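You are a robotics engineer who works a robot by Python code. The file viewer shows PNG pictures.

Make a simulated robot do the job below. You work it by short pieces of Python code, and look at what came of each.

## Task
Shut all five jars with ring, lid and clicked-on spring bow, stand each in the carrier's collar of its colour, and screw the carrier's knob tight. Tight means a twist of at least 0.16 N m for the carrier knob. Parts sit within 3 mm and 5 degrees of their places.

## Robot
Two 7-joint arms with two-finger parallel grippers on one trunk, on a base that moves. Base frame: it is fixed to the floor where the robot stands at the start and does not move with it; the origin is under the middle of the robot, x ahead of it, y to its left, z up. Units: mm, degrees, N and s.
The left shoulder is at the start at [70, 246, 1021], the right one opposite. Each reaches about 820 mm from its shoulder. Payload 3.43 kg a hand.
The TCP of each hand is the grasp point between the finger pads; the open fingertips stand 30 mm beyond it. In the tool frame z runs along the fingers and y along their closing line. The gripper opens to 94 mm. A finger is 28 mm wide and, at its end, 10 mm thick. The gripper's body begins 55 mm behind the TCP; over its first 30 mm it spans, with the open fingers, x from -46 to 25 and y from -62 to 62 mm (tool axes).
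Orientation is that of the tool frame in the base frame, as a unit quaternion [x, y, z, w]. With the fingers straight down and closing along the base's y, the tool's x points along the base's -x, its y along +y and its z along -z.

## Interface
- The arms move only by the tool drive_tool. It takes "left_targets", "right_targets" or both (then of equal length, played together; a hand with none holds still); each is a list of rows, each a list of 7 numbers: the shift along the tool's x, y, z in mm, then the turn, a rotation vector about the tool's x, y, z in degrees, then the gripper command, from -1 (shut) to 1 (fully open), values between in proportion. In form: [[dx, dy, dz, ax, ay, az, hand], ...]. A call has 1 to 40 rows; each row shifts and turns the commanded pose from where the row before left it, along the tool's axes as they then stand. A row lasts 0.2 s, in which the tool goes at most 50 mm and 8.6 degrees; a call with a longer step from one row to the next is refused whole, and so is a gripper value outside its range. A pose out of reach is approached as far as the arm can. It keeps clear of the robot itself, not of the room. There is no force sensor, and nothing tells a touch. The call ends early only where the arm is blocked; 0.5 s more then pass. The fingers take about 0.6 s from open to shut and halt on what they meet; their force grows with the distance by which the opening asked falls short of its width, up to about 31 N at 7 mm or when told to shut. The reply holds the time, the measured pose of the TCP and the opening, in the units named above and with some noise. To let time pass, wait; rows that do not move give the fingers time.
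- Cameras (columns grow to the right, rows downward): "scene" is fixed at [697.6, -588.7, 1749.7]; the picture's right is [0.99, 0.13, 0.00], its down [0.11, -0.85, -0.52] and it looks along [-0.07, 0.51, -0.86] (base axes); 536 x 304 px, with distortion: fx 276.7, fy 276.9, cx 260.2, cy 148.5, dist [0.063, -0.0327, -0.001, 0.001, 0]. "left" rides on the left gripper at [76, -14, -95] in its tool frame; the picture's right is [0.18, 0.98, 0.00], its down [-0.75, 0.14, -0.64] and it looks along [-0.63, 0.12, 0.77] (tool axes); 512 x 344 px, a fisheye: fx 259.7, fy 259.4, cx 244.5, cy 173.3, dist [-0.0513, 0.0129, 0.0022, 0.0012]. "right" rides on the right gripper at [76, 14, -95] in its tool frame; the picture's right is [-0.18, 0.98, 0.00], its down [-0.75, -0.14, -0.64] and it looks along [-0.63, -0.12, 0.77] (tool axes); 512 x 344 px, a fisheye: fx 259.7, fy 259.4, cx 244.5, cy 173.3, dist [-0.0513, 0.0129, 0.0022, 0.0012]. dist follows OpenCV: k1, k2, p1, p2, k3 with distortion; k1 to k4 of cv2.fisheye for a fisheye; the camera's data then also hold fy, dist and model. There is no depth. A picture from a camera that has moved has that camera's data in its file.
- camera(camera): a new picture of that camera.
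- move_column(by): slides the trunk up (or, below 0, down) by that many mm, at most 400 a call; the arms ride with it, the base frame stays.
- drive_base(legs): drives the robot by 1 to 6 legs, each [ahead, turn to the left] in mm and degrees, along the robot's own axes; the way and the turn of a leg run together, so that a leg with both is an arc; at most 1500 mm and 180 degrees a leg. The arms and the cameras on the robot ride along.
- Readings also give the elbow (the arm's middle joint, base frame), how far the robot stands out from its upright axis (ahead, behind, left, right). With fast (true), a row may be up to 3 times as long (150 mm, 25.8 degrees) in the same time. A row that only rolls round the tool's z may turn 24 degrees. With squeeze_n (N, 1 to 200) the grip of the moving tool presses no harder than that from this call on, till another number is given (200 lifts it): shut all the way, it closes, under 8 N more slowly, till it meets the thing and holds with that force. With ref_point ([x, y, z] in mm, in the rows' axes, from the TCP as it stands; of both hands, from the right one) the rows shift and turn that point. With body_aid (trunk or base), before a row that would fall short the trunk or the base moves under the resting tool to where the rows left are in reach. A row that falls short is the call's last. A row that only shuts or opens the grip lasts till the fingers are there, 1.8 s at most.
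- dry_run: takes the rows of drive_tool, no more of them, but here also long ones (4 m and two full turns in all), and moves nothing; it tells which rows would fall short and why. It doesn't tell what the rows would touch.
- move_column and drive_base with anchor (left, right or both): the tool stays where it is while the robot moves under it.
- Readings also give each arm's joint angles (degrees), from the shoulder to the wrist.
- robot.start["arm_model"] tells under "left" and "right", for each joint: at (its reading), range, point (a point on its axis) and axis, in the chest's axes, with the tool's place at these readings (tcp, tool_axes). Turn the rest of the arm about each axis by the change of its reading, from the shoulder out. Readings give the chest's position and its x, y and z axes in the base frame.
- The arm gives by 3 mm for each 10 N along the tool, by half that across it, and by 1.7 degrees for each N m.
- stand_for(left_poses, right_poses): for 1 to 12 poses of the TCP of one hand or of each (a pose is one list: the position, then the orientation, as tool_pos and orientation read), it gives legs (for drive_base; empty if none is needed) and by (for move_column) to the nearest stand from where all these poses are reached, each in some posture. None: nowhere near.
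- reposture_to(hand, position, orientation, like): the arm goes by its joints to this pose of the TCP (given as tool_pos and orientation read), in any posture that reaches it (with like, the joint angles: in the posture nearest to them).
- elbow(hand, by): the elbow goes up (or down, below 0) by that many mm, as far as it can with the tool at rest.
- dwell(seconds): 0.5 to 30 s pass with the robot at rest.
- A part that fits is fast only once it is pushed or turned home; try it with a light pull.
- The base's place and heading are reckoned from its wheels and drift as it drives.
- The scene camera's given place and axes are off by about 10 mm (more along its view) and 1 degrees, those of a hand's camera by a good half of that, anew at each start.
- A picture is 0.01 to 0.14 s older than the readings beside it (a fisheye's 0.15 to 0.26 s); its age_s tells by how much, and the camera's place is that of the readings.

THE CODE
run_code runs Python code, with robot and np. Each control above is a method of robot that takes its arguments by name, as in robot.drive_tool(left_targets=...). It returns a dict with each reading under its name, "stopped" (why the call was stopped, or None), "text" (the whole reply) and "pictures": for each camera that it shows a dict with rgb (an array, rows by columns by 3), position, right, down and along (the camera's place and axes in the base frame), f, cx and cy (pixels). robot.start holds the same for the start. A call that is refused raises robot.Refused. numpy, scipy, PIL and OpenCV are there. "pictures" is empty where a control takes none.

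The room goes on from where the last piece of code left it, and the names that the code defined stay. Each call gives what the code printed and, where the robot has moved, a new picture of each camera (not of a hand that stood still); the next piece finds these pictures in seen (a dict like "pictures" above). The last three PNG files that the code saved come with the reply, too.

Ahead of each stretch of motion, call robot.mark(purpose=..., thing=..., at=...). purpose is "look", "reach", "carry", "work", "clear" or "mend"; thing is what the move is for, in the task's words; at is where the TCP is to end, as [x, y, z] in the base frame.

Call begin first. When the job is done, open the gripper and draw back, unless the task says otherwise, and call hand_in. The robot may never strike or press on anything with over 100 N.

Request:
begin()

```text
The code runs in /workdir/runs/start0.
t: 0.0
left_tool_pos: [596.7, 127.6, 1149.0]
left_orientation: [0.0, 1.0, 0.0, 0.0]
left_grip_width: 94.2
left_joint angles: [129.4, -7.9, 21.8, 16.1, 48.3, -149.4, 76.1]
left_elbow: [304.3, 197.4, 1175.5]
right_tool_pos: [347.7, -242.6, 1171.0]
right_orientation: [0.0, 1.0, 0.001, 0.0]
right_grip_width: 94.3
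right_joint angles: [169.6, 49.5, 54.3, 102.4, 18.0, -143.5, 103.0]
right_elbow: [125.3, -453.2, 1219.8]
trunk travel left (down, up): [-601.0, 239.0]
robot x, y, heading: [4.3, 4.0, 0.0]
stands out: [650.0, 272.0, 309.0, 530.0]
chest position: [0.3, 0.4, 1021.4]
chest axes: [[1.0, 0.0, -0.0001], [0.0, 1.0, 0.0001], [0.0001, -0.0001, 1.0]]
at 0 s; pictures: scene, right, left
```

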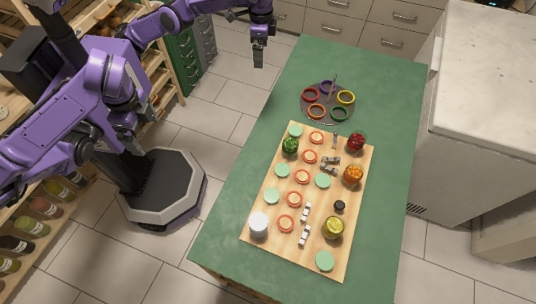

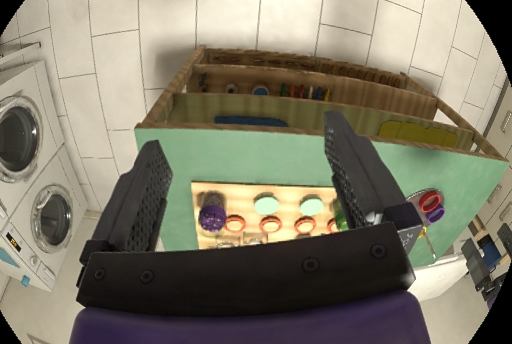

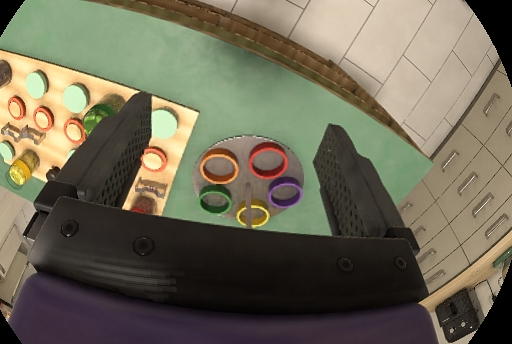

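```python
import cv2, json
from PIL import Image
S=robot.start
print(S.keys())
for k,v in S.items():
    if k not in('pictures',): print(k, v)
for c,p in S['pictures'].items():
    print(c,{k:v for k,v in p.items() if k!='rgb'})
def save(img,name,box=None,s=3):
    if box: img=img[box[1]:box[3],box[0]:box[2]]
    Image.fromarray(cv2.resize(img,None,fx=s,fy=s,interpolation=cv2.INTER_CUBIC)).save(name)
save(S['pictures']['scene']['rgb'],'a.png',(225,60,405,295),5)
save(S['pictures']['left']['rgb'],'b.png',(0,40,340,250),4)
save(S['pictures']['right']['rgb'],'c.png',(160,160,460,270),5)
```

```text
dict_keys(['stopped', 'text', 't', 'left_tool_pos', 'left_orientation', 'left_grip_width', 'left_joint angles', 'left_elbow', 'right_tool_pos', 'right_orientation', 'right_grip_width', 'right_joint angles', 'right_elbow', 'trunk travel left (down, up)', 'robot x, y, heading', 'stands out', 'chest position', 'chest axes', 'pictures', 'arm_model'])
stopped None
text t: 0.0
left_tool_pos: [596.7, 127.6, 1149.0]
left_orientation: [0.0, 1.0, 0.0, 0.0]
left_grip_width: 94.2
left_joint angles: [129.4, -7.9, 21.8, 16.1, 48.3, -149.4, 76.1]
left_elbow: [304.3, 197.4, 1175.5]
right_tool_pos: [347.7, -242.6, 1171.0]
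right_orientation: [0.0, 1.0, 0.001, 0.0]
right_grip_width: 94.3
right_joint angles: [169.6, 49.5, 54.3, 102.4, 18.0, -143.5, 103.0]
right_elbow: [125.3, -453.2, 1219.8]
trunk travel left (down, up): [-601.0, 239.0]
robot x, y, heading: [4.3, 4.0, 0.0]
stands out: [650.0, 272.0, 309.0, 530.0]
chest position: [0.3, 0.4, 1021.4]
chest axes: [[1.0, 0.0, -0.0001], [0.0, 1.0, 0.0001], [0.0001, -0.0001, 1.0]]
t 0.0
left_tool_pos [596.7, 127.6, 1149.0]
left_orientation [0.0, 1.0, 0.0, 0.0]
left_grip_width 94.2
left_joint angles [129.4, -7.9, 21.8, 16.1, 48.3, -149.4, 76.1]
left_elbow [304.3, 197.4, 1175.5]
right_tool_pos [347.7, -242.6, 1171.0]
right_orientation [0.0, 1.0, 0.001, 0.0]
right_grip_width 94.3
right_joint angles [169.6, 49.5, 54.3, 102.4, 18.0, -143.5, 103.0]
right_elbow [125.3, -453.2, 1219.8]
trunk travel left (down, up) [-601.0, 239.0]
robot x, y, heading [4.3, 4.0, 0.0]
stands out [650.0, 272.0, 309.0, 530.0]
chest position [0.3, 0.4, 1021.4]
chest axes [[1.0, 0.0, -0.0001], [0.0, 1.0, 0.0001], [0.0001, -0.0001, 1.0]]
arm_model {'left': {'at': [129.36, -7.87, 21.79, 16.08, 48.33, -149.43, 76.09], 'range': [[-66.0, 170.0], [-23.0, 147.0], [-147.0, 147.0], [2.0, 144.0], [-164.0, 164.0], [-164.0, 164.0], [-172.0, 172.0]], 'point': [[69.9, 177.2, 0.1], [69.9, 246.4, 0.1], [136.4, 234.5, 54.6], [307.9, 195.9, 159.7], [393.6, 180.2, 228.7], [595.5, 127.2, 318.8], [595.6, 127.2, 263.8]], 'axis': [[0.0, -1.0, 0.0001], [-0.6343, 0.0001, 0.7731], [-0.7658, 0.1368, -0.6284], [0.3338, 0.9198, -0.2065], [-0.8881, 0.2334, -0.3961], [-0.8408, -0.2087, 0.4995], [-0.0008, -0.0002, 1.0]], 'slides': [False, False, False, False, False, False, False], 'tcp': [595.7, 127.2, 128.8], 'tool_axes': [[-1.0, -0.0005, -0.0008], [-0.0005, 1.0, 0.0002], [0.0008, 0.0002, -1.0]]}, 'right': {'at':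 [169.6, 49.49, 54.31, 102.4, 18.04, -143.48, 103.04], 'range': [[-66.0, 170.0], [-23.0, 147.0], [-147.0, 147.0], [2.0, 144.0], [-164.0, 164.0], [-164.0, 164.0], [-172.0, 172.0]], 'point': [[69.9, -177.0, 0.1], [69.9, -246.2, 0.1], [80.0, -312.2, 55.6], [124.1, -450.7, 200.0], [200.8, -396.7, 259.5], [347.3, -242.4, 339.8], [347.3, -242.3, 284.8]], 'axis': [[0.0, -1.0, 0.0001], [0.9836, 0.0, -0.1804], [0.1172, -0.7603, 0.639], [-0.7189, 0.379, 0.5827], [0.644, 0.6786, 0.3532], [0.8439, 0.1961, -0.4994], [0.0008, 0.0004, -1.0]], 'slides': [False, False, False, False, False, False, False], 'tcp': [347.4, -242.3, 149.8], 'tool_axes': [[-1.0, -0.0006, -0.0008], [-0.0006, 1.0, 0.0004], [0.0008, 0.0004, -1.0]]}}
scene {'position': array([ 697.6, -588.7, 1749.7]), 'right': array([0.9917, 0.1285, 0.    ]), 'down': array([ 0.1099, -0.8483, -0.518 ]), 'along': array([-0.0666,  0.5137, -0.8554]), 'f': 276.7, 'cx': 260.2, 'cy': 148.5, 'fy': 276.9, 'dist': array([ 0.063 , -0.0327, -0.001 ,  0.001 ,  0.    ]), 'model': 'radial', 'age_s': 0.101}
right {'position': array([ 271.2, -228. , 1265.2]), 'right': array([0.1841, 0.9829, 0.0013]), 'down': array([ 0.7534, -0.1419,  0.642 ]), 'along': array([ 0.6312, -0.1173, -0.7666]), 'f': 259.7, 'cx': 244.5, 'cy': 173.3, 'fy': 259.4, 'dist': array([-0.0513,  0.0129,  0.0022,  0.0012]), 'model': 'fisheye', 'age_s': 0.211}
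left {'position': array([ 518.6,  112.6, 1245.5]), 'right': array([-0.1849,  0.9827,  0.0021]), 'down': array([0.7539, 0.1405, 0.6418]), 'along': array([ 0.6305,  0.1204, -0.7668]), 'f': 259.7, 'cx': 244.5, 'cy': 173.3, 'fy': 259.4, 'dist': array([-0.0513,  0.0129,  0.0022,  0.0012]), 'model': 'fisheye', 'age_s': 0.228}
at 0 s; pictures: a.png, b.png, c.png
```

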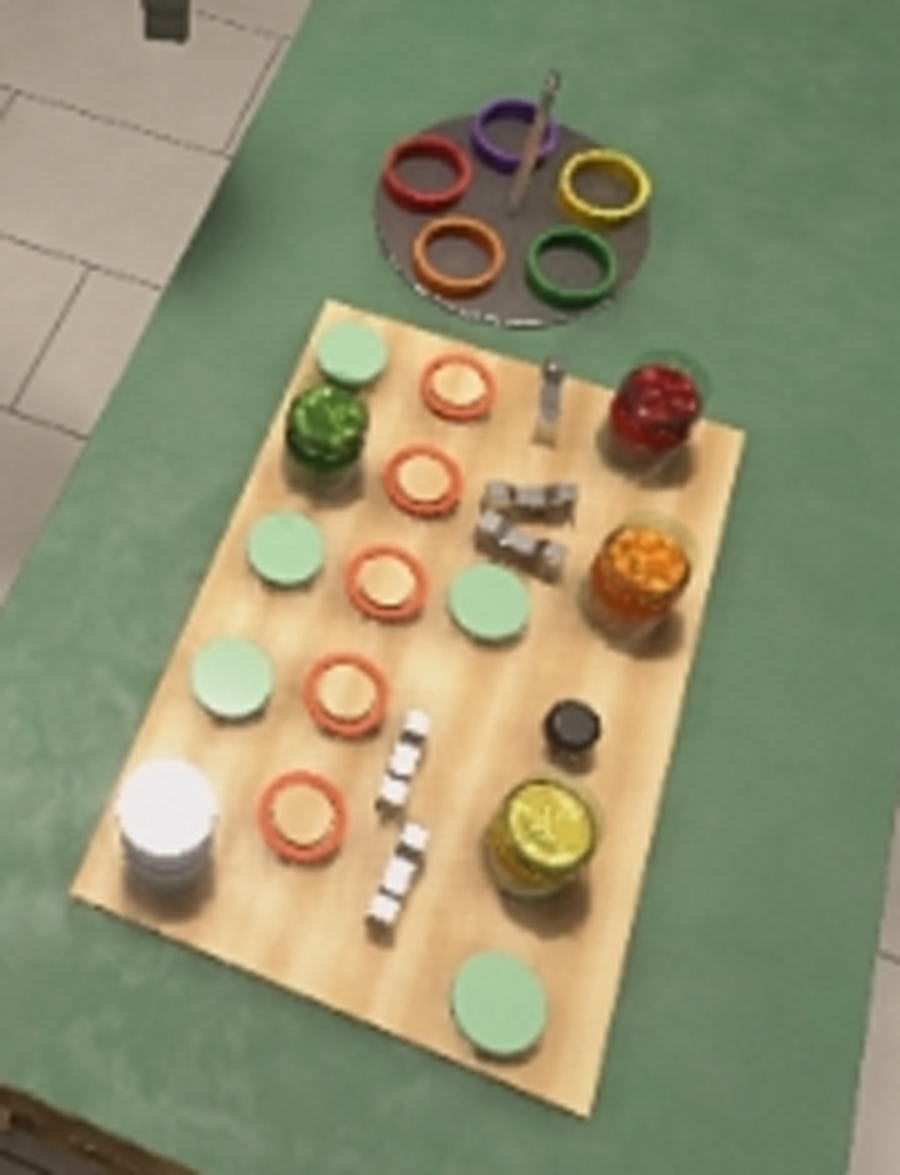

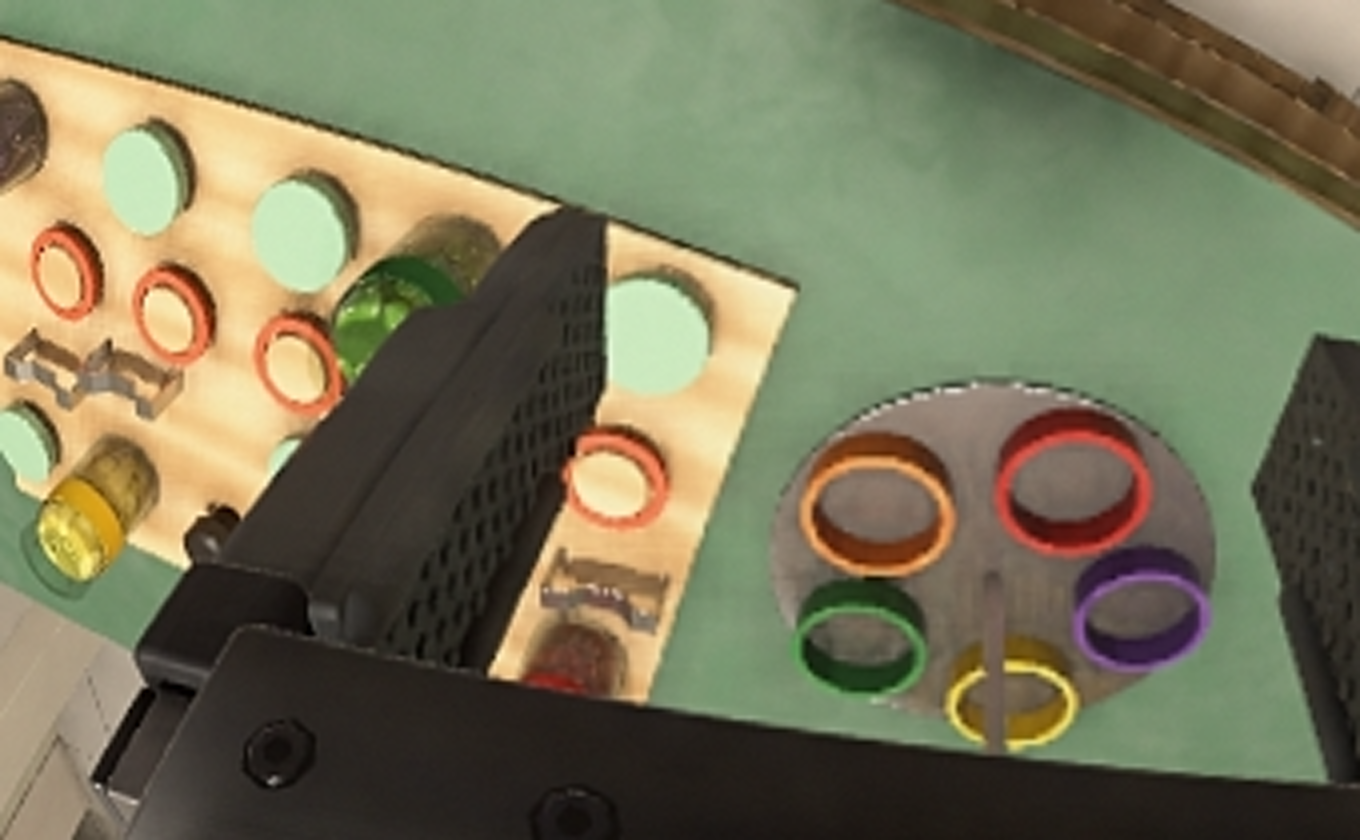

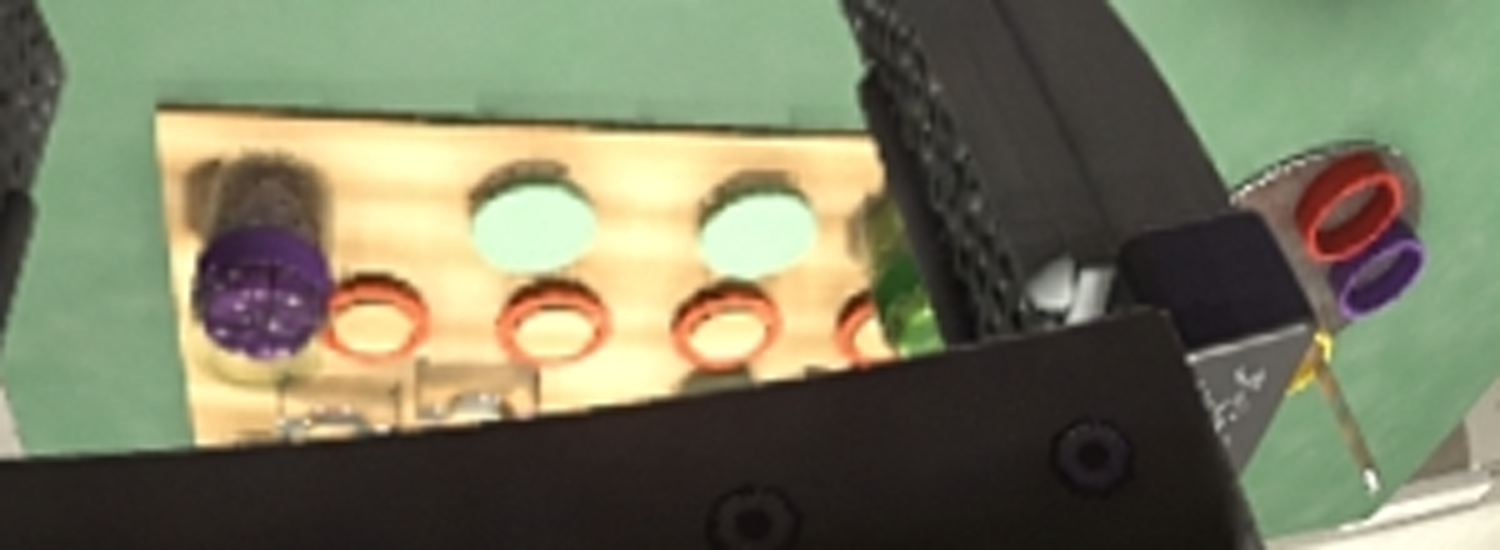

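```python
from scipy.spatial.transform import Rotation as Rot
from scipy.optimize import least_squares
np.set_printoptions(precision=1,suppress=True,linewidth=160)
def camR(p): 
    R=np.array([p['right'],p['down'],p['along']],float)
    U,_,Vt=np.linalg.svd(R); return U@Vt
def Kmat(p): return np.array([[p['f'],0,p['cx']],[0,p['fy'],p['cy']],[0,0,1.]])
def proj(p,X):
    X=np.atleast_2d(np.array(X,float)); Xc=(X-p['position'])@camR(p).T
    d=p['dist']
    if p['model']=='fisheye':
        r=np.hypot(Xc[:,0],Xc[:,1])+1e-12; th=np.arctan2(r,Xc[:,2])
        td=th*(1+d[0]*th**2+d[1]*th**4+d[2]*th**6+d[3]*th**8)
        x=Xc[:,0]/r*td;y=Xc[:,1]/r*td
    else:
        a=Xc[:,0]/Xc[:,2];b=Xc[:,1]/Xc[:,2];r2=a*a+b*b
        k=1+d[0]*r2+d[1]*r2**2+d[4]*r2**3
        x=a*k+2*d[2]*a*b+d[3]*(r2+2*a*a); y=b*k+d[2]*(r2+2*b*b)+2*d[3]*a*b
    return np.c_[x*p['f']+p['cx'],y*p['fy']+p['cy']]
def ray(p,uv):
    uv=np.atleast_2d(np.array(uv,float)); d=p['dist']
    if p['model']=='fisheye':
        x=(uv[:,0]-p['cx'])/p['f'];y=(uv[:,1]-p['cy'])/p['fy'];td=np.hypot(x,y)+1e-12;th=td.copy()
        for i in range(20):
            f=th*(1+d[0]*th**2+d[1]*th**4+d[2]*th**6+d[3]*th**8)-td
            th-=f/(1+3*d[0]*th**2+5*d[1]*th**4+7*d[2]*th**6+9*d[3]*th**8)
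        v=np.c_[x/td*np.sin(th),y/td*np.sin(th),np.cos(th)]
    else:
        n=cv2.undistortPoints(uv.reshape(-1,1,2),Kmat(p),np.array(d)).reshape(-1,2)
        v=np.c_[n,np.ones(len(n))]; v/=np.linalg.norm(v,axis=1)[:,None]
    return v@camR(p)
def onz(p,uv,z):
    v=ray(p,uv); return p['position']+v*((z-p['position'][2])/v[:,2])[:,None]
def tri(obs):
    A=np.zeros((3,3));b=np.zeros(3)
    for p,uv in obs:
        v=ray(p,uv)[0];M=np.eye(3)-np.outer(v,v);A+=M;b+=M@p['position']
    X=np.linalg.solve(A,b)
    return X,[float(np.round(np.linalg.norm(proj(p,X)[0]-uv),1)) for p,uv in obs]
P0=S['pictures']; sc,L0,R0=P0['scene'],P0['left'],P0['right']
def un(box,s): return lambda u,v:(box[0]+(u+.5)/s-.5,box[1]+(v+.5)/s-.5)
a=un((225,60),5);b=un((0,40),4);c=un((160,160),5)
print('board corner NW',tri([(sc,a(328,299)),(L0,b(797,291))]))
print('board corner SW',tri([(sc,a(72,892)),(R0,c(157,112))]))
for n,o in dict(lidA=[(sc,a(232,677)),(L0,b(143,180)),(R0,c(533,226))],lidB=[(sc,a(286,548)),(L0,b(300,236)),(R0,c(758,235))],
  lidC=[(sc,a(352,352)),(L0,b(652,335))],ring1=[(sc,a(457,386)),(L0,b(614,483))],ring3=[(sc,a(386,582)),(L0,b(171,315)),(R0,c(727,331))],
  ring4=[(sc,a(346,693)),(L0,b(62,275)),(R0,c(553,328))],ring5=[(sc,a(302,816)),(R0,c(375,322))],
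  red=[(sc,a(428,170)),(L0,b(1073,494))],orange=[(sc,a(458,253)),(L0,b(877,515))],green=[(sc,a(572,262)),(L0,b(860,650))],
  yellow=[(sc,a(606,184)),(L0,b(1012,705))],purple=[(sc,a(514,131)),(L0,b(1141,620))],rodbase=[(sc,a(514,212)),(L0,b(993,573))],
  rodtop=[(sc,a(555,73)),(R0,c(1373,490))],knob=[(sc,a(573,725)),(L0,b(205,540))]).items(): print(n,tri(o))
```

```text
board corner NW (array([721.9,  79.2, 873.1]), [2.4, 5.6])
board corner SW (array([ 602. , -395.9,  872.2]), [2.3, 3.3])
lidA (array([ 681.6, -251.1,  885.5]), [3.1, 3.2, 2.7])
lidB (array([ 709. , -152.7,  885.5]), [3.0, 3.6, 2.5])
lidC (array([743.3,  21.6, 886.4]), [2.4, 5.3])
ring1 (array([824.4,   2.3, 884.3]), [2.1, 4.1])
ring3 (array([ 747.8, -189.4,  921.9]), [10.9, 15.9, 8.3])
ring4 (array([ 729.1, -265.6,  920.1]), [10.5, 13.9, 7.9])
ring5 (array([ 739.7, -333.5,  881.8]), [1.9, 2.5])
red (array([795.2, 212. , 882.7]), [2.2, 4.9])
orange (array([821.5, 126.7, 885. ]), [2.3, 4.7])
green (array([910.9, 128.7, 884.6]), [2.2, 4.0])
yellow (array([940.5, 214.6, 882.4]), [2.1, 3.6])
purple (array([866.5, 265.7, 881.1]), [2.0, 3.9])
rodbase (array([868.2, 191. , 862.9]), [2.7, 5.3])
rodtop (array([ 873.7,  193.5, 1014.3]), [2.1, 2.3])
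knob (array([ 898.2, -258.6,  899.7]), [3.2, 4.3])
at 0 s; pictures: none, as the robot has not moved
```

```python
def shot(c,n=6):
    ps=[robot.camera(camera=c)['pictures'][c] for i in range(n)]
    p=dict(ps[-1]); p['rgb']=np.mean([q['rgb'].astype(float) for q in ps],0).round().astype(np.uint8)
    for k in('position','right','down','along'): p[k]=np.mean([q[k] for q in ps],0)
    return p
r=robot.camera(camera='scene'); print(r.keys()); print(r['text'])
sc=shot('scene',10);L0=shot('left',6);R0=shot('right',6)
print(sc['position'],L0['position'],R0['position'],L0['right']*1000,L0['along']*1000)
def up(img,box,s): return cv2.resize(img[box[1]:box[3],box[0]:box[2]],None,fx=s,fy=s,interpolation=cv2.INTER_LANCZOS4)
def save(img,name,box=None,s=3):
    if box is None: box=(0,0,img.shape[1],img.shape[0])
    Image.fromarray(up(img,box,s)).save(name)
save(sc['rgb'],'a.png',(270,110,385,195),12)
save(sc['rgb'],'b.png',(235,190,360,290),11)
save(L0['rgb'],'c.png',(0,50,190,225),7)
```

```text
dict_keys(['stopped', 'text', 'taken', 'pictures'])
taken
[ 697.6 -588.7 1749.7] [ 518.6  112.6 1245.5] [ 271.2 -228.  1265.2] [-184.9  982.7    2.1] [ 630.5  120.4 -766.8]
at 0 s; pictures: a.png, b.png, c.png
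```

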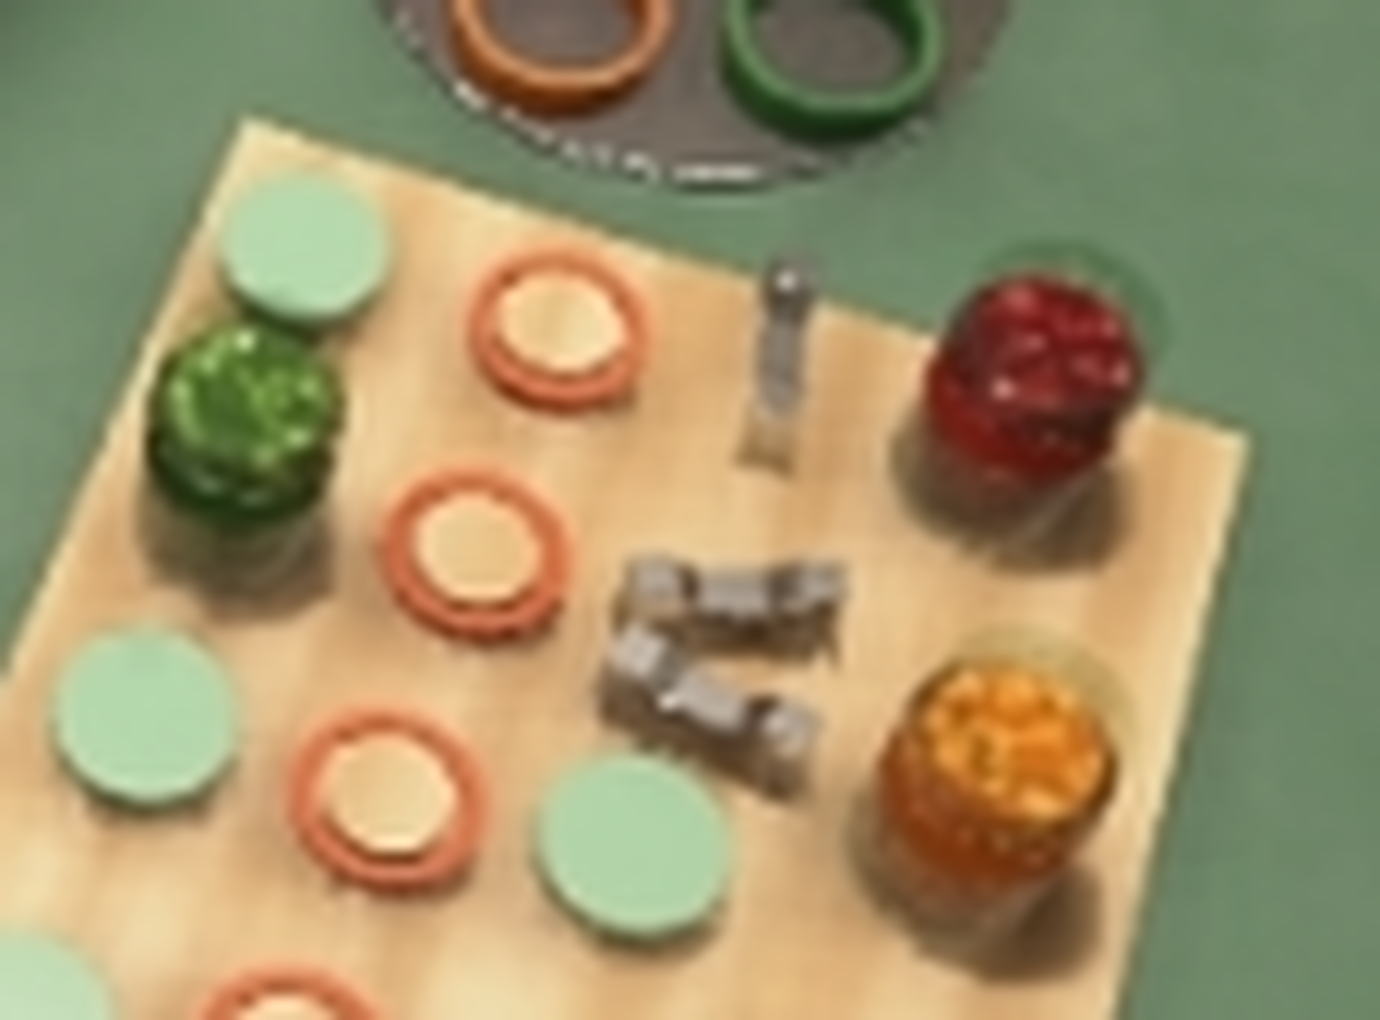

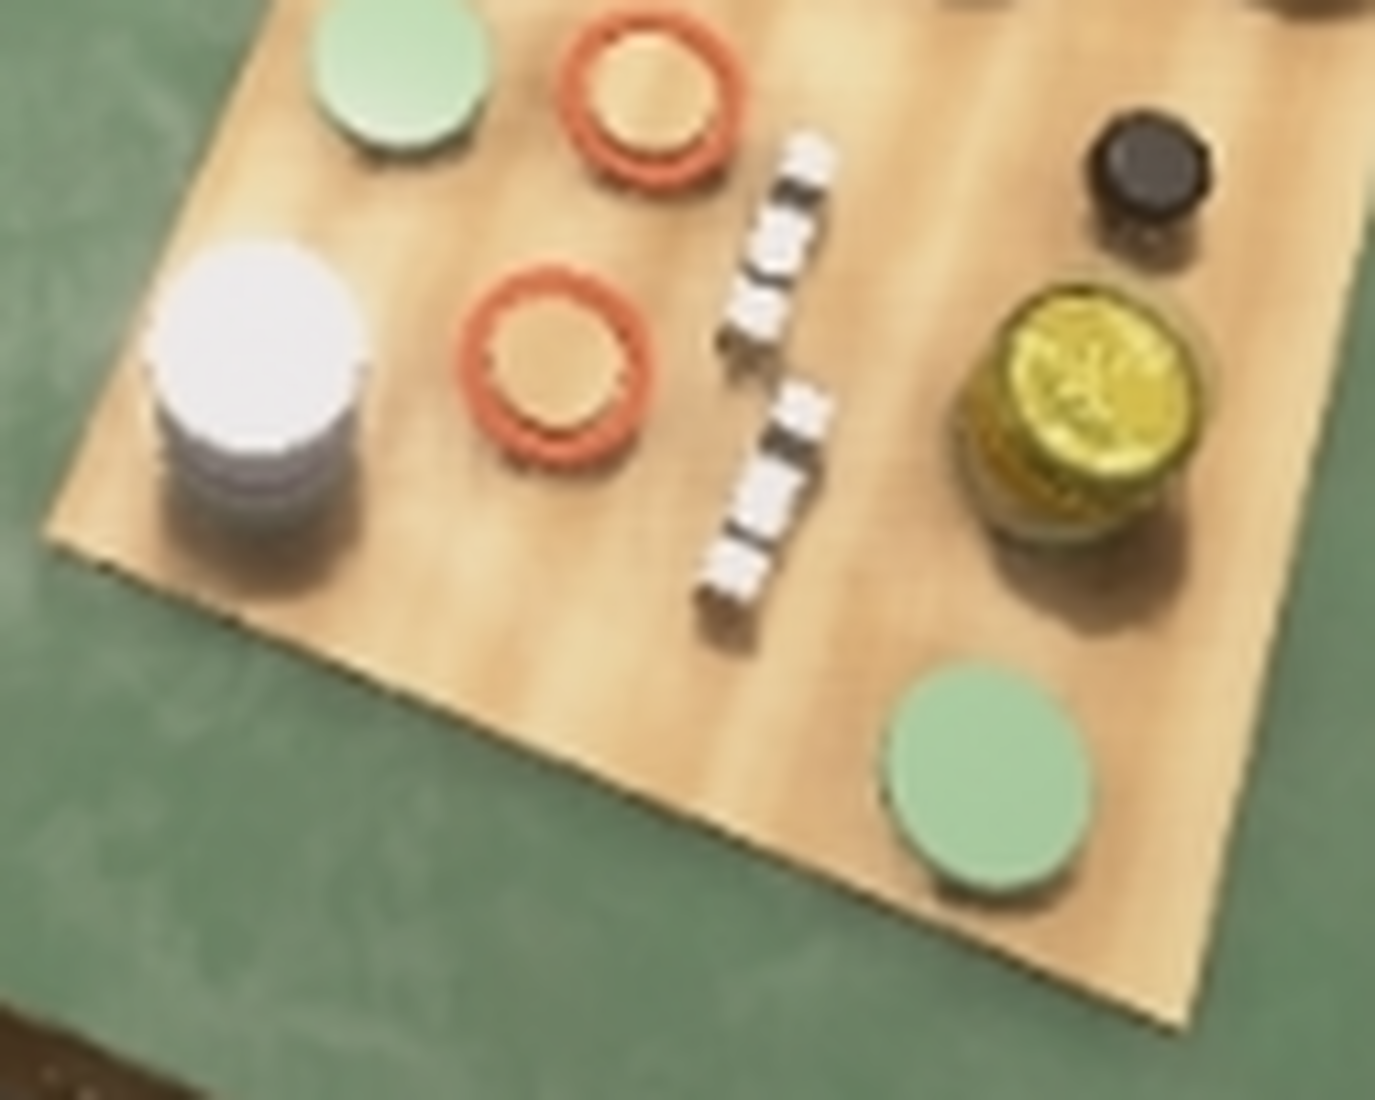

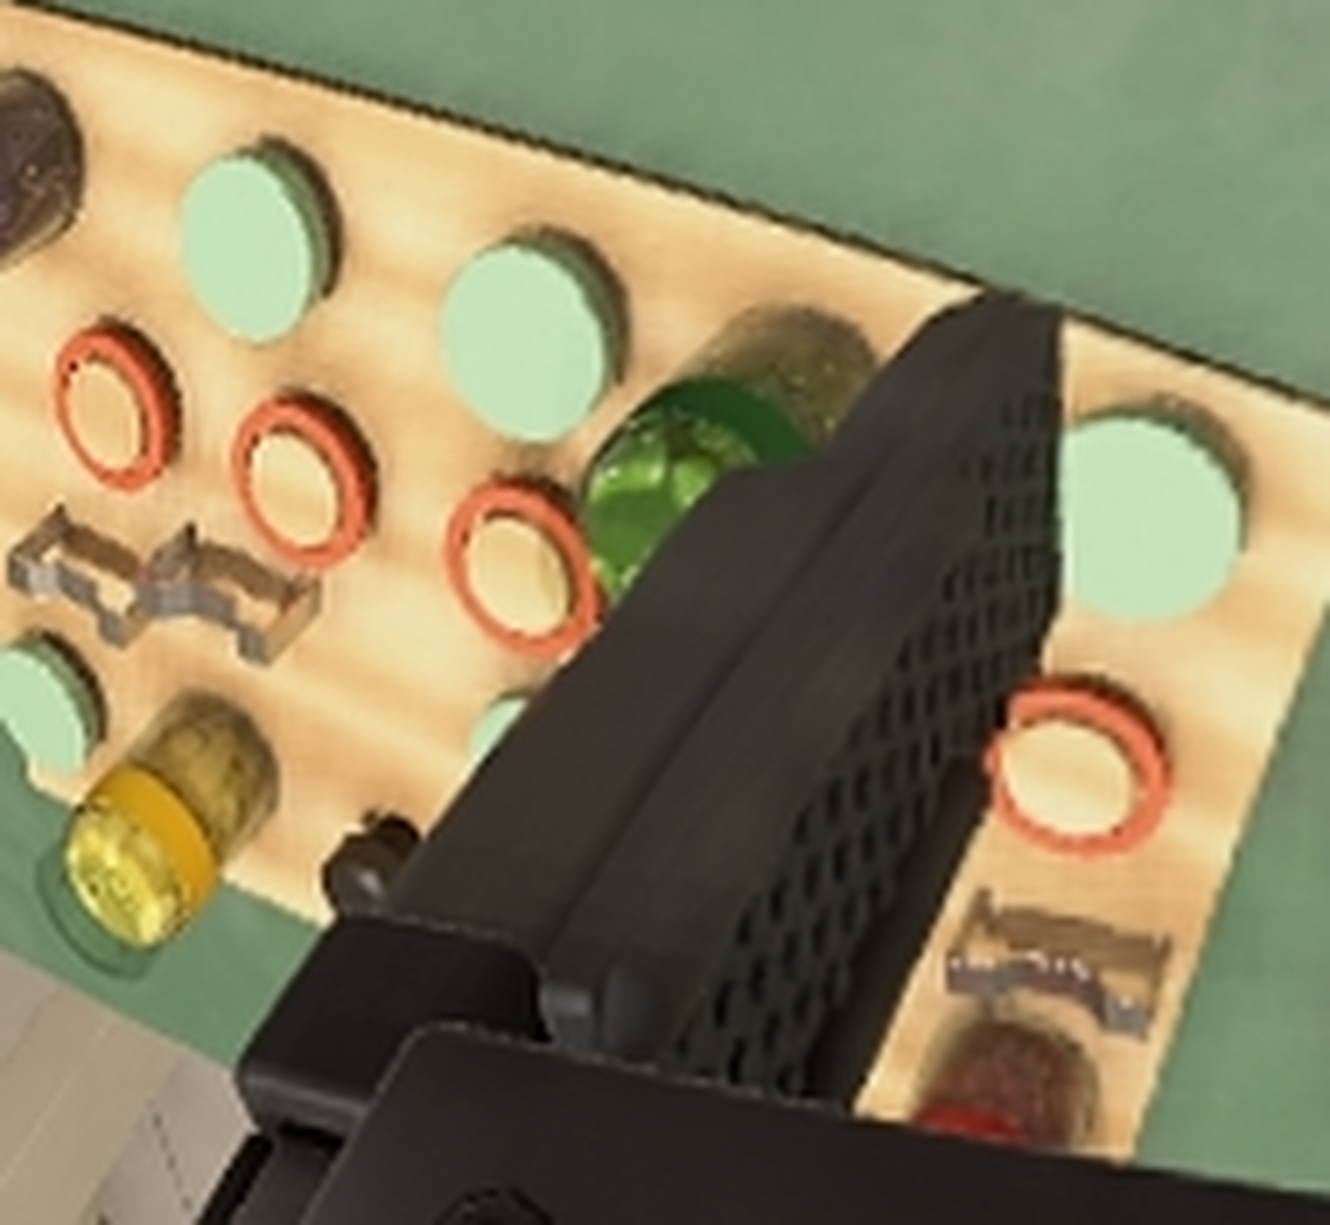

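```python
A2=un((270,110),12);B2=un((235,190),11);C2=un((0,50),7)
obs0=dict(cNW=[('s',A2(243,115)),('l',b(797,291))],cSW=[('s',B2(42,535)),('r',c(157,112))],
 lidA=[('s',a(232,677)),('l',C2(247,249)),('r',c(533,228))],lidB=[('s',A2(145,712)),('l',C2(525,342)),('r',c(758,236))],
 lidC=[('s',A2(305,244)),('l',C2(1143,518))],ring1=[('s',A2(560,322)),('l',C2(1066,773))],ring3=[('s',A2(387,795)),('l',C2(514,576)),('r',c(726,333))],
 ring4=[('s',B2(651,89)),('l',C2(295,490)),('r',c(553,330))],ring5=[('s',B2(556,360)),('l',C2(103,415)),('r',c(375,324))],
  red=[('s',a(428,170)),('l',b(1073,494))],orange=[('s',a(458,253)),('l',b(877,515))],green=[('s',a(572,262)),('l',b(860,650))],
  yellow=[('s',a(606,184)),('l',b(1012,705))],purple=[('s',a(514,131)),('l',b(1141,620))],rodbase=[('s',a(514,212)),('l',b(993,573))],
  rodtop=[('s',a(555,73)),('r',c(1373,490))],lidE=[('s',B2(988,772)),('l',C2(40,708))])
def pert(p,x):
    q=dict(p);R=camR(p);dR=Rot.from_rotvec(np.radians(x[3:6])).as_matrix()
    q['position']=p['position']+x[:3];R=R@dR.T
    q['right'],q['down'],q['along']=R;return q
base={'s':sc,'l':L0,'r':R0}
names=list(obs0)
X0=np.array([tri([(base[k],uv) for k,uv in obs0[n]])[0] for n in names])
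def res(x):
    cs={k:pert(base[k],x[6*i:6*i+6]) for i,k in enumerate('slr')};X=x[18:].reshape(-1,3);r=[]
    for n,Xi in zip(names,X):
        for k,uv in obs0[n]: r+=list((proj(cs[k],Xi)[0]-uv)/0.4)
    r+=list(x[:18]/np.array([7,7,9,.6,.6,.6]+[3.5]*3+[.4]*3+[3.5]*3+[.4]*3))
    return np.array(r)
f=least_squares(res,np.r_[np.zeros(18),X0.ravel()]);print(f.cost,np.round(f.x[:18].reshape(3,6),2).tolist())
for n,X in zip(names,f.x[18:].reshape(-1,3)):print(n,X)
sc1=pert(sc,f.x[:6]);L1=pert(L0,f.x[6:12]);R1=pert(R0,f.x[12:18])
print('table corners',onz(sc1,[(188,258),(300,35),(428,65)],862), onz(R1,[(135,127),(508,160)],862))
print('board',onz(sc1,[A2(243,115),B2(42,535),A2(1250,435),B2(1187,1030)],870))
def topview(p,z,x0,x1,y0,y1,s):
    xs=np.arange(x1,x0,-1/s);ys=np.arange(y1,y0,-1/s);Y,X=np.meshgrid(ys,xs)
    uv=proj(p,np.c_[X.ravel(),Y.ravel(),np.full(X.size,z)]).astype(np.float32)
    return cv2.remap(p['rgb'],uv[:,0].reshape(X.shape),uv[:,1].reshape(X.shape),cv2.INTER_CUBIC)
Image.fromarray(topview(sc1,880,450,1150,-600,400,1.4)).save('a.png')
save(sc['rgb'],'b.png',(100,0,460,304),4)
```

```text
8.76536413884206 [[-2.31, -2.44, -6.75, -0.28, 0.19, 0.43], [3.83, -1.45, -0.98, 0.04, -0.05, 0.12], [-3.25, 2.05, 2.0, 0.01, -0.1, 0.18]]
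cNW [717.4  74.4 871.1]
cSW [ 598.2 -399.6  871.3]
lidA [ 681.2 -253.3  884.6]
lidB [ 706.5 -153.9  885.1]
lidC [740.3  17.5 883. ]
ring1 [819.4  -3.  884.4]
ring3 [ 777.2 -170.1  885. ]
ring4 [ 756.1 -252.5  884.3]
ring5 [ 734.6 -335.5  884.9]
red [788.8 204.7 883.9]
orange [816.1 121.4 884.4]
green [903.8 123.5 885.1]
yellow [931.  207.3 885. ]
purple [857.4 256.6 884.9]
rodbase [860.4 183.7 863.2]
rodtop [ 859.8  184.6 1017. ]
lidE [ 855.8 -428.   885.7]
table corners [[ 458.5 -473.5  862. ]
 [ 723.8  591.5  862. ]
 [1291.8  452.6  862. ]] [[ 451.3 -471.2  862. ]
 [ 705.3  578.1  862. ]]
board [[ 717.4   75.3  870. ]
 [ 597.8 -399.6  870. ]
 [1030.2   -6.5  870. ]
 [ 909.4 -479.3  870. ]]
at 0 s; pictures: a.png, b.png
```

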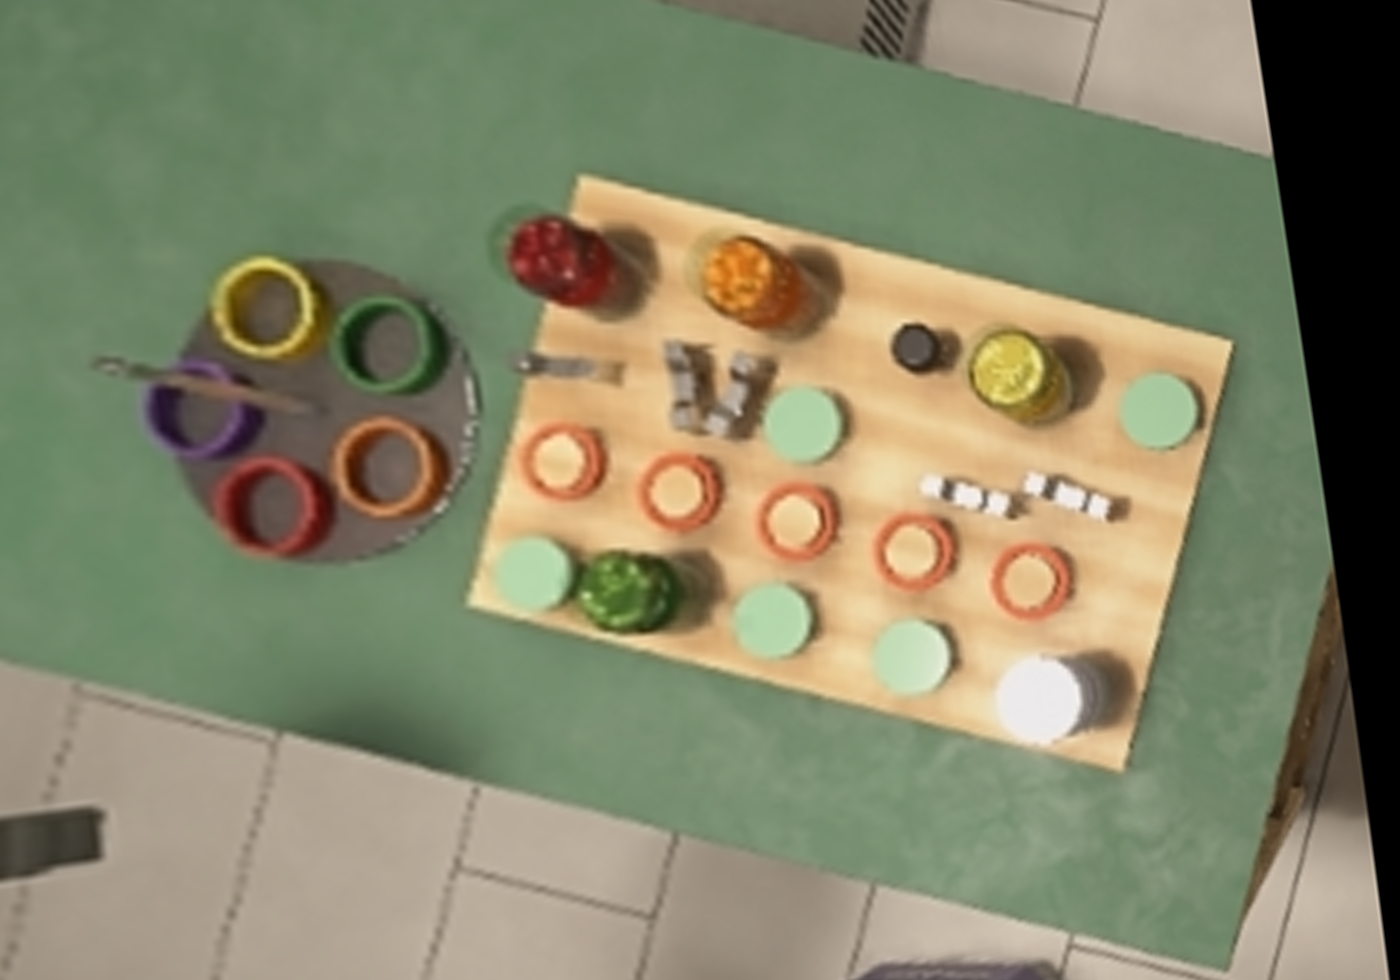

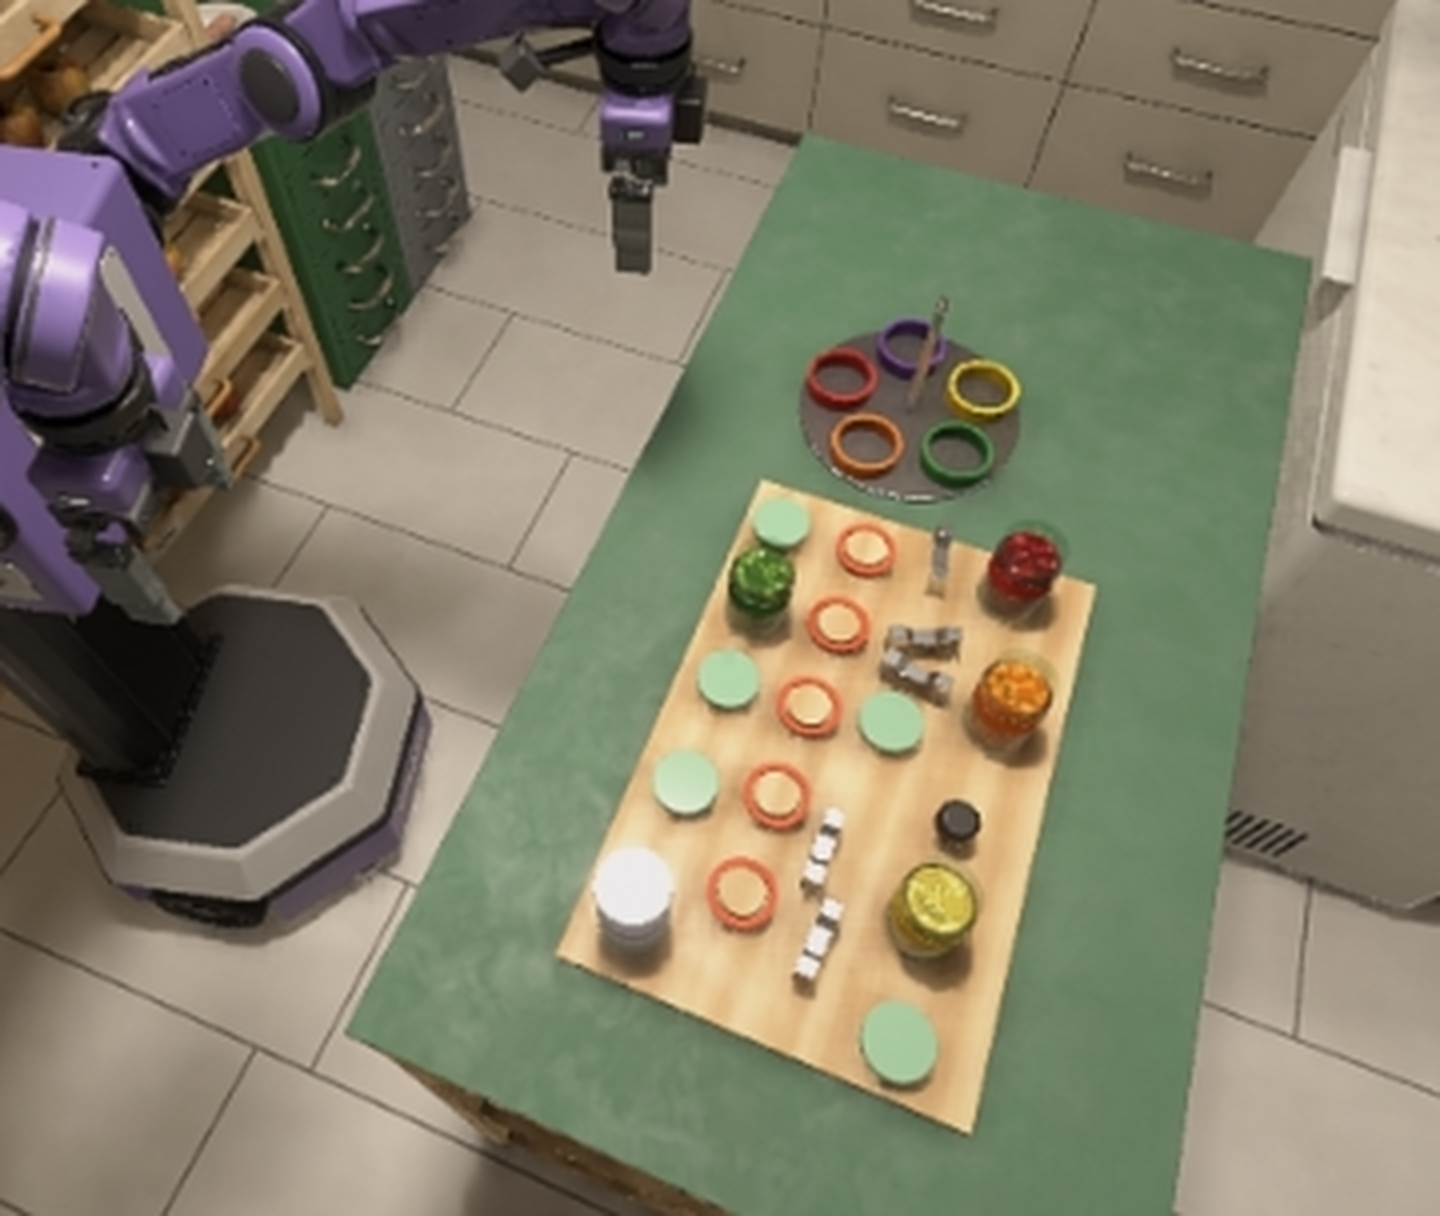

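```python
AM=S['arm_model']
def fk(hand,q,full=False):
    m=AM[hand];R=np.eye(3);t=np.zeros(3);pts=[]
    for i in range(7):
        p=np.array(m['point'][i]);ax=np.array(m['axis'][i]);ax=ax/np.linalg.norm(ax)
        pts.append(R@p+t)
        Ri=Rot.from_rotvec(ax*np.radians(q[i]-m['at'][i])).as_matrix()
        t=R@(p-Ri@p)+t;R=R@Ri
    T=np.array(m['tool_axes']).T
    return (R@np.array(m['tcp'])+t,R@T,pts) if full else (R@np.array(m['tcp'])+t,R@T)
def Rdown(yaw):  # yaw: direction in which the tool's -x (the camera's view) points
    return Rot.from_euler('z',yaw,degrees=True).as_matrix()@np.diag([-1.,1,-1])
def ik(hand,pos,R,q0,w=0.02):
    rg=np.array(AM[hand]['range'])
    def r(q):
        p,Rq=fk(hand,q);return np.r_[p-pos,3*np.degrees(Rot.from_matrix(Rq@R.T).as_rotvec()),w*(q-q0)]
    f=least_squares(r,np.clip(q0,rg[:,0]+1,rg[:,1]-1),bounds=(rg[:,0],rg[:,1]),max_nfev=60)
    return f.x,np.linalg.norm(f.fun[:6])
th=np.radians(-14.1);U=np.array([np.cos(th),np.sin(th)]);V=np.array([-np.sin(th),np.cos(th)])
uv=lambda X:np.array([X[:2]@U,X[:2]@V])
b4=un((100,0),4)
print('base front',onz(sc1,[b4(430,720),b4(395,850),b4(420,690),b4(345,790),b4(365,690)],100),onz(sc1,[b4(420,690),b4(385,835),b4(360,600),b4(265,895)],250))
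print('rack foot',onz(sc1,[b4(338,422),b4(345,385)],0),onz(sc1,[(10,298),(85,190),(60,225)],100))
# jar heights
print('yellow top',tri([(sc1,B2(1110,370)),(L1,C2(92,905))]),'yellow bottom',onz(L1,C2(225,748),871))
print('purple top',tri([(sc1,B2(256,346)),(R1,c(252,338))]),'purple bottom',onz(R1,c(272,190),871))
for n,(u_,v_) in dict(green=(245,385),red=(1060,330),orange=(1028,718)).items(): print(n,onz(sc1,A2(u_,v_),965))
print(proj(sc1,[L0['position'],S['left_tool_pos']])*4-[400,0])
for n,X in zip(names,f.x[18:].reshape(-1,3)):print(n,uv(X))
```

```text
base front [[ 246.1  105.2  100. ]
 [ 244.4 -111.6  100. ]
 [ 217.2  155.7  100. ]
 [ 143.1  -28.5  100. ]
 [ 128.   143.8  100. ]] [[ 260.9   87.5  250. ]
 [ 266.5 -136.5  250. ]
 [ 130.8  227.6  250. ]
 [ 128.6 -237.9  250. ]]
rack foot [[-117.3  764.9    0. ]
 [-129.6  861.9   -0. ]] [[-598.8 -676.3  100. ]
 [-491.5  -63.3  100. ]
 [-533.3 -288.7  100. ]]
yellow top (array([ 871.7, -340.3,  955.5]), [0.4, 0.5]) yellow bottom [[ 872.3 -339.5  871. ]]
purple top (array([ 653.3, -364.4,  952.7]), [0.5, 0.6]) purple bottom [[ 651.6 -363.6  871. ]]
green [[723.2 -89.9 965. ]]
red [[944.9 -42.2 965. ]]
orange [[ 931.7 -165.1  965. ]]
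[[532.2  83.9]
 [643.9 193. ]]
cNW [677.7 247. ]
cSW [ 677.5 -241.8]
lidA [722.4 -79.7]
lidB [722.7  22.8]
lidC [713.7 197.3]
ring1 [795.4 196.7]
ring3 [795.2  24.4]
ring4 [794.9 -60.7]
ring5 [ 794.2 -146.4]
red [715.1 390.7]
orange [761.9 316.5]
green [846.5 339.9]
yellow [852.4 427.9]
purple [769.1 457.7]
rodbase [789.7 387.8]
rodtop [788.9 388.5]
lidE [ 934.3 -206.6]
at 0 s; pictures: none, as the robot has not moved
```

```python
xy=lambda u,v:U*u+V*v
tg=[(934,-206,905),(934,-124,1060),(952,69,1060),(940,207,1060),(719,-185,1060),(714,197,903),(722,-80,903),(794,-146,903),(852,428,1080),(715,391,1080),(769,458,970),(790,388,1090),(955,-50,915)]
def test(bu,bv,hd,cz,yaws):
    B=np.r_[xy(bu,bv),cz];Rb=Rot.from_euler('z',hd,degrees=True).as_matrix();out=[]
    for u,v,z in tg:
        row=[]
        for yw in yaws:
            q,e=ik('left',Rb.T@(np.r_[xy(u,v),z]-B),Rb.T@Rdown(yw),np.array([70,40,20,60,40,-110,60.]))
            row.append((round(e),q.round().astype(int).tolist()))
        print((u,v,z),row)
test(225,-20,-56,1200,[-14])
poses=[list(np.r_[xy(u,v),z])+list(Rot.from_matrix(Rdown(-14)).as_quat()) for u,v,z in tg[:12]]
print(robot.stand_for(left_poses=poses))
```

```text
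(934, -206, 905) [(0, [105, 11, 4, 46, 11, -69, 55])]
(934, -124, 1060) [(0, [134, 22, 3, 68, 2, -77, 58])]
(952, 69, 1060) [(0, [132, 77, 48, 81, -46, -110, 78])]
(940, 207, 1060) [(0, [113, 97, 78, 83, -50, -125, 72])]
(719, -185, 1060) [(0, [146, 31, 29, 109, -29, -71, 102])]
(714, 197, 903) [(0, [88, 131, 70, 134, -79, -87, 72])]
(722, -80, 903) [(0, [115, 67, 44, 121, -73, -77, 115])]
(794, -146, 903) [(0, [130, 11, 2, 99, -8, -37, 59])]
(852, 428, 1080) [(0, [152, 36, -81, 79, 47, -76, -31])]
(715, 391, 1080) [(0, [165, 17, -90, 113, 35, -59, -44])]
(769, 458, 970) [(0, [102, 39, -83, 93, 108, -90, -61])]
(790, 388, 1090) [(0, [160, 23, -83, 100, 39, -67, -35])]
(955, -50, 915) [(0, [119, 41, 15, 69, -24, -64, 56])]
{'stopped': None, 'text': 'legs: [[0.0, -33.7], [270.4, 0.0], [0.0, -26.3]]\nby: 100.0', 'legs': [[0.0, -33.7], [270.4, 0.0], [0.0, -26.3]], 'by': 100.0, 'pictures': {}}
at 0 s; pictures: scene
```

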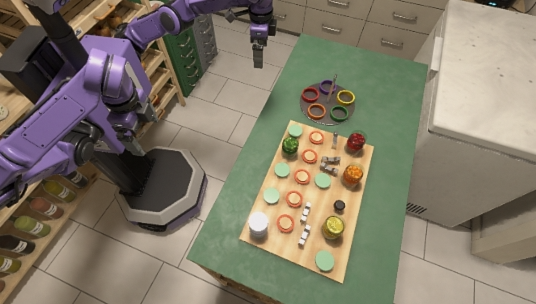

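```python
robot.mark(purpose="reach",thing="the rings on the board (stand at the table)",at=[587,-555,1149])
r=robot.move_column(by=170,anchor='left');print(r['text'])
r=robot.drive_base(legs=[[215,-60]]);print(r['text']); last=r
```

```text
t: 3.1
left_tool_pos: [595.2, 126.5, 1148.9]
left_orientation: [0.0, 1.0, 0.001, 0.0]
left_grip_width: 94.2
left_joint angles: [140.3, -5.5, 13.6, 64.8, 21.9, -89.9, 41.7]
left_elbow: [277.4, 209.2, 1397.4]
right_tool_pos: [347.0, -242.2, 1339.6]
right_orientation: [0.0, 1.0, 0.001, 0.0]
right_grip_width: 94.3
right_joint angles: [169.5, 49.5, 54.3, 102.6, 17.8, -143.2, 102.9]
right_elbow: [122.7, -449.3, 1392.2]
trunk travel left (down, up): [-771.0, 69.0]
robot x, y, heading: [4.3, 4.0, 0.0]
stands out: [656.0, 272.0, 309.0, 530.0]
chest position: [0.2, 0.1, 1191.5]
chest axes: [[1.0, 0.0, -0.0001], [0.0, 1.0, 0.0], [0.0001, 0.0, 1.0]]
t: 6.3
left_tool_pos: [572.3, -563.3, 1150.6]
left_orientation: [0.509, 0.86, -0.001, 0.001]
left_grip_width: 94.2
left_joint angles: [140.4, -5.6, 13.6, 64.8, 21.9, -90.0, 41.8]
left_elbow: [491.8, -240.1, 1395.3]
right_tool_pos: [130.4, -521.8, 1341.1]
right_orientation: [0.51, 0.86, -0.001, 0.001]
right_grip_width: 94.3
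right_joint angles: [169.7, 49.5, 54.2, 102.5, 17.9, -143.3, 102.8]
right_elbow: [-160.8, -426.2, 1390.4]
trunk travel left (down, up): [-772.0, 68.0]
robot x, y, heading: [173.6, -103.9, -61.5]
stands out: [655.0, 272.0, 309.0, 529.0]
chest position: [176.1, -101.2, 1191.8]
chest axes: [[0.4791, -0.8778, 0.0004], [0.8778, 0.4791, -0.0005], [0.0002, 0.0005, 1.0]]
at 6 s; pictures: scene, right, left
```

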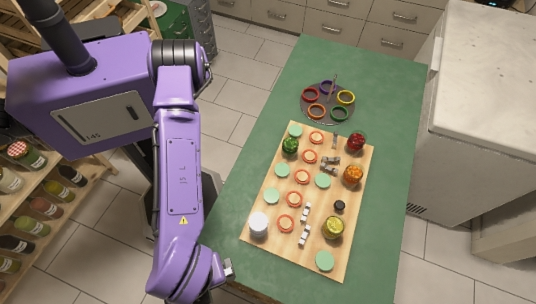

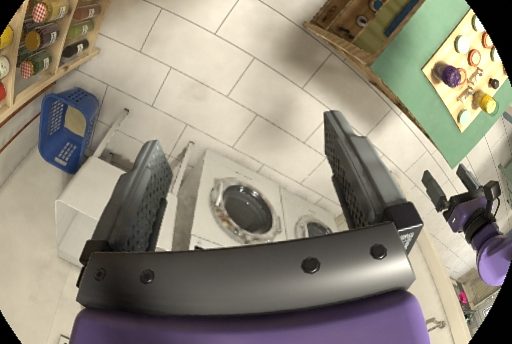

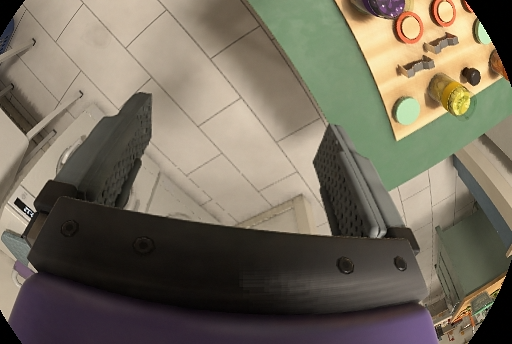

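```python
np.set_printoptions(precision=2,suppress=True,linewidth=170)
for i in range(4):
    p=robot.camera(camera='left')['pictures']['left'];print(p['position'],np.array(p['along'])*1000,np.array(p['right'])*1000,p['age_s'])
Rt=Rot.from_quat(last['left_orientation']).as_matrix()
print(last['left_tool_pos'],last['left_orientation'])
print(Rt.T@(p['position']-last['left_tool_pos']),(camR(p)@Rt*1000))
Rt0=Rot.from_quat(S['left_orientation']).as_matrix()
print(Rt0.T@(L0['position']-S['left_tool_pos']),(camR(L0)@Rt0*1000))
pf,Rf=fk('left',last['left_joint angles']);Rc=np.array(last['chest axes']).T
print(Rc@pf+last['chest position'],np.degrees(Rot.from_matrix(Rc@Rf@Rt.T).as_rotvec()))
La=shot('left',5);save(La['rgb'],'a.png',(330,0,512,150),7)
print(robot.dry_run(left_targets=[[-50,50,0,0,0,-10,1]]*3))
```

```text
[ 523.  -502.9 1245.8] [ 405.4 -497.8 -766.7] [775.  631.9  -0.5] 0.234
[ 523.  -502.9 1245.8] [ 405.4 -497.8 -766.7] [775.  631.9  -0.5] 0.234
[ 523.  -502.9 1245.8] [ 405.4 -497.8 -766.7] [775.  631.9  -0.5] 0.234
[ 523.  -502.9 1245.8] [ 405.4 -497.8 -766.7] [775.  631.9  -0.5] 0.234
[572.3, -563.3, 1150.6] [0.509, 0.86, -0.001, 0.001]
[ 76.41 -14.22 -95.4 ] [[ 181.1   983.46   -0.65]
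 [-755.71  138.74 -640.04]
 [-629.37  116.41  768.34]]
[ 78.1 -15.  -96.5] [[ 184.96  982.74   -2.14]
 [-753.86  140.48 -641.84]
 [-630.46  120.33  766.83]]
[ 573.15 -563.34 1150.32] [ 0.13 -0.07 -0.11]
{'stopped': None, 'text': 'left hand would fall short: row 2, 3 (row 2: the arm is stretched; short by 12.0 mm and 2.0 degrees; no clear posture reaches the last pose from here; it does with the base 100.0 mm ahead and 0.0 to the left; it does with the tool turned by [-16.0, -26.0, 0.0] degrees about the base axes; with body_aid the robot looks for a place from which the rows are in reach)', 'left hand would fall short': 'row 2, 3 (row 2: the arm is stretched; short by 12.0 mm and 2.0 degrees; no clear posture reaches the last pose from here; it does with the base 100.0 mm ahead and 0.0 to the left; it does with the tool turned by [-16.0, -26.0, 0.0] degrees about the base axes; with body_aid the robot looks for a place from which the rows are in reach)', 'pictures': {}}
at 6 s; pictures: scene, a.png
```

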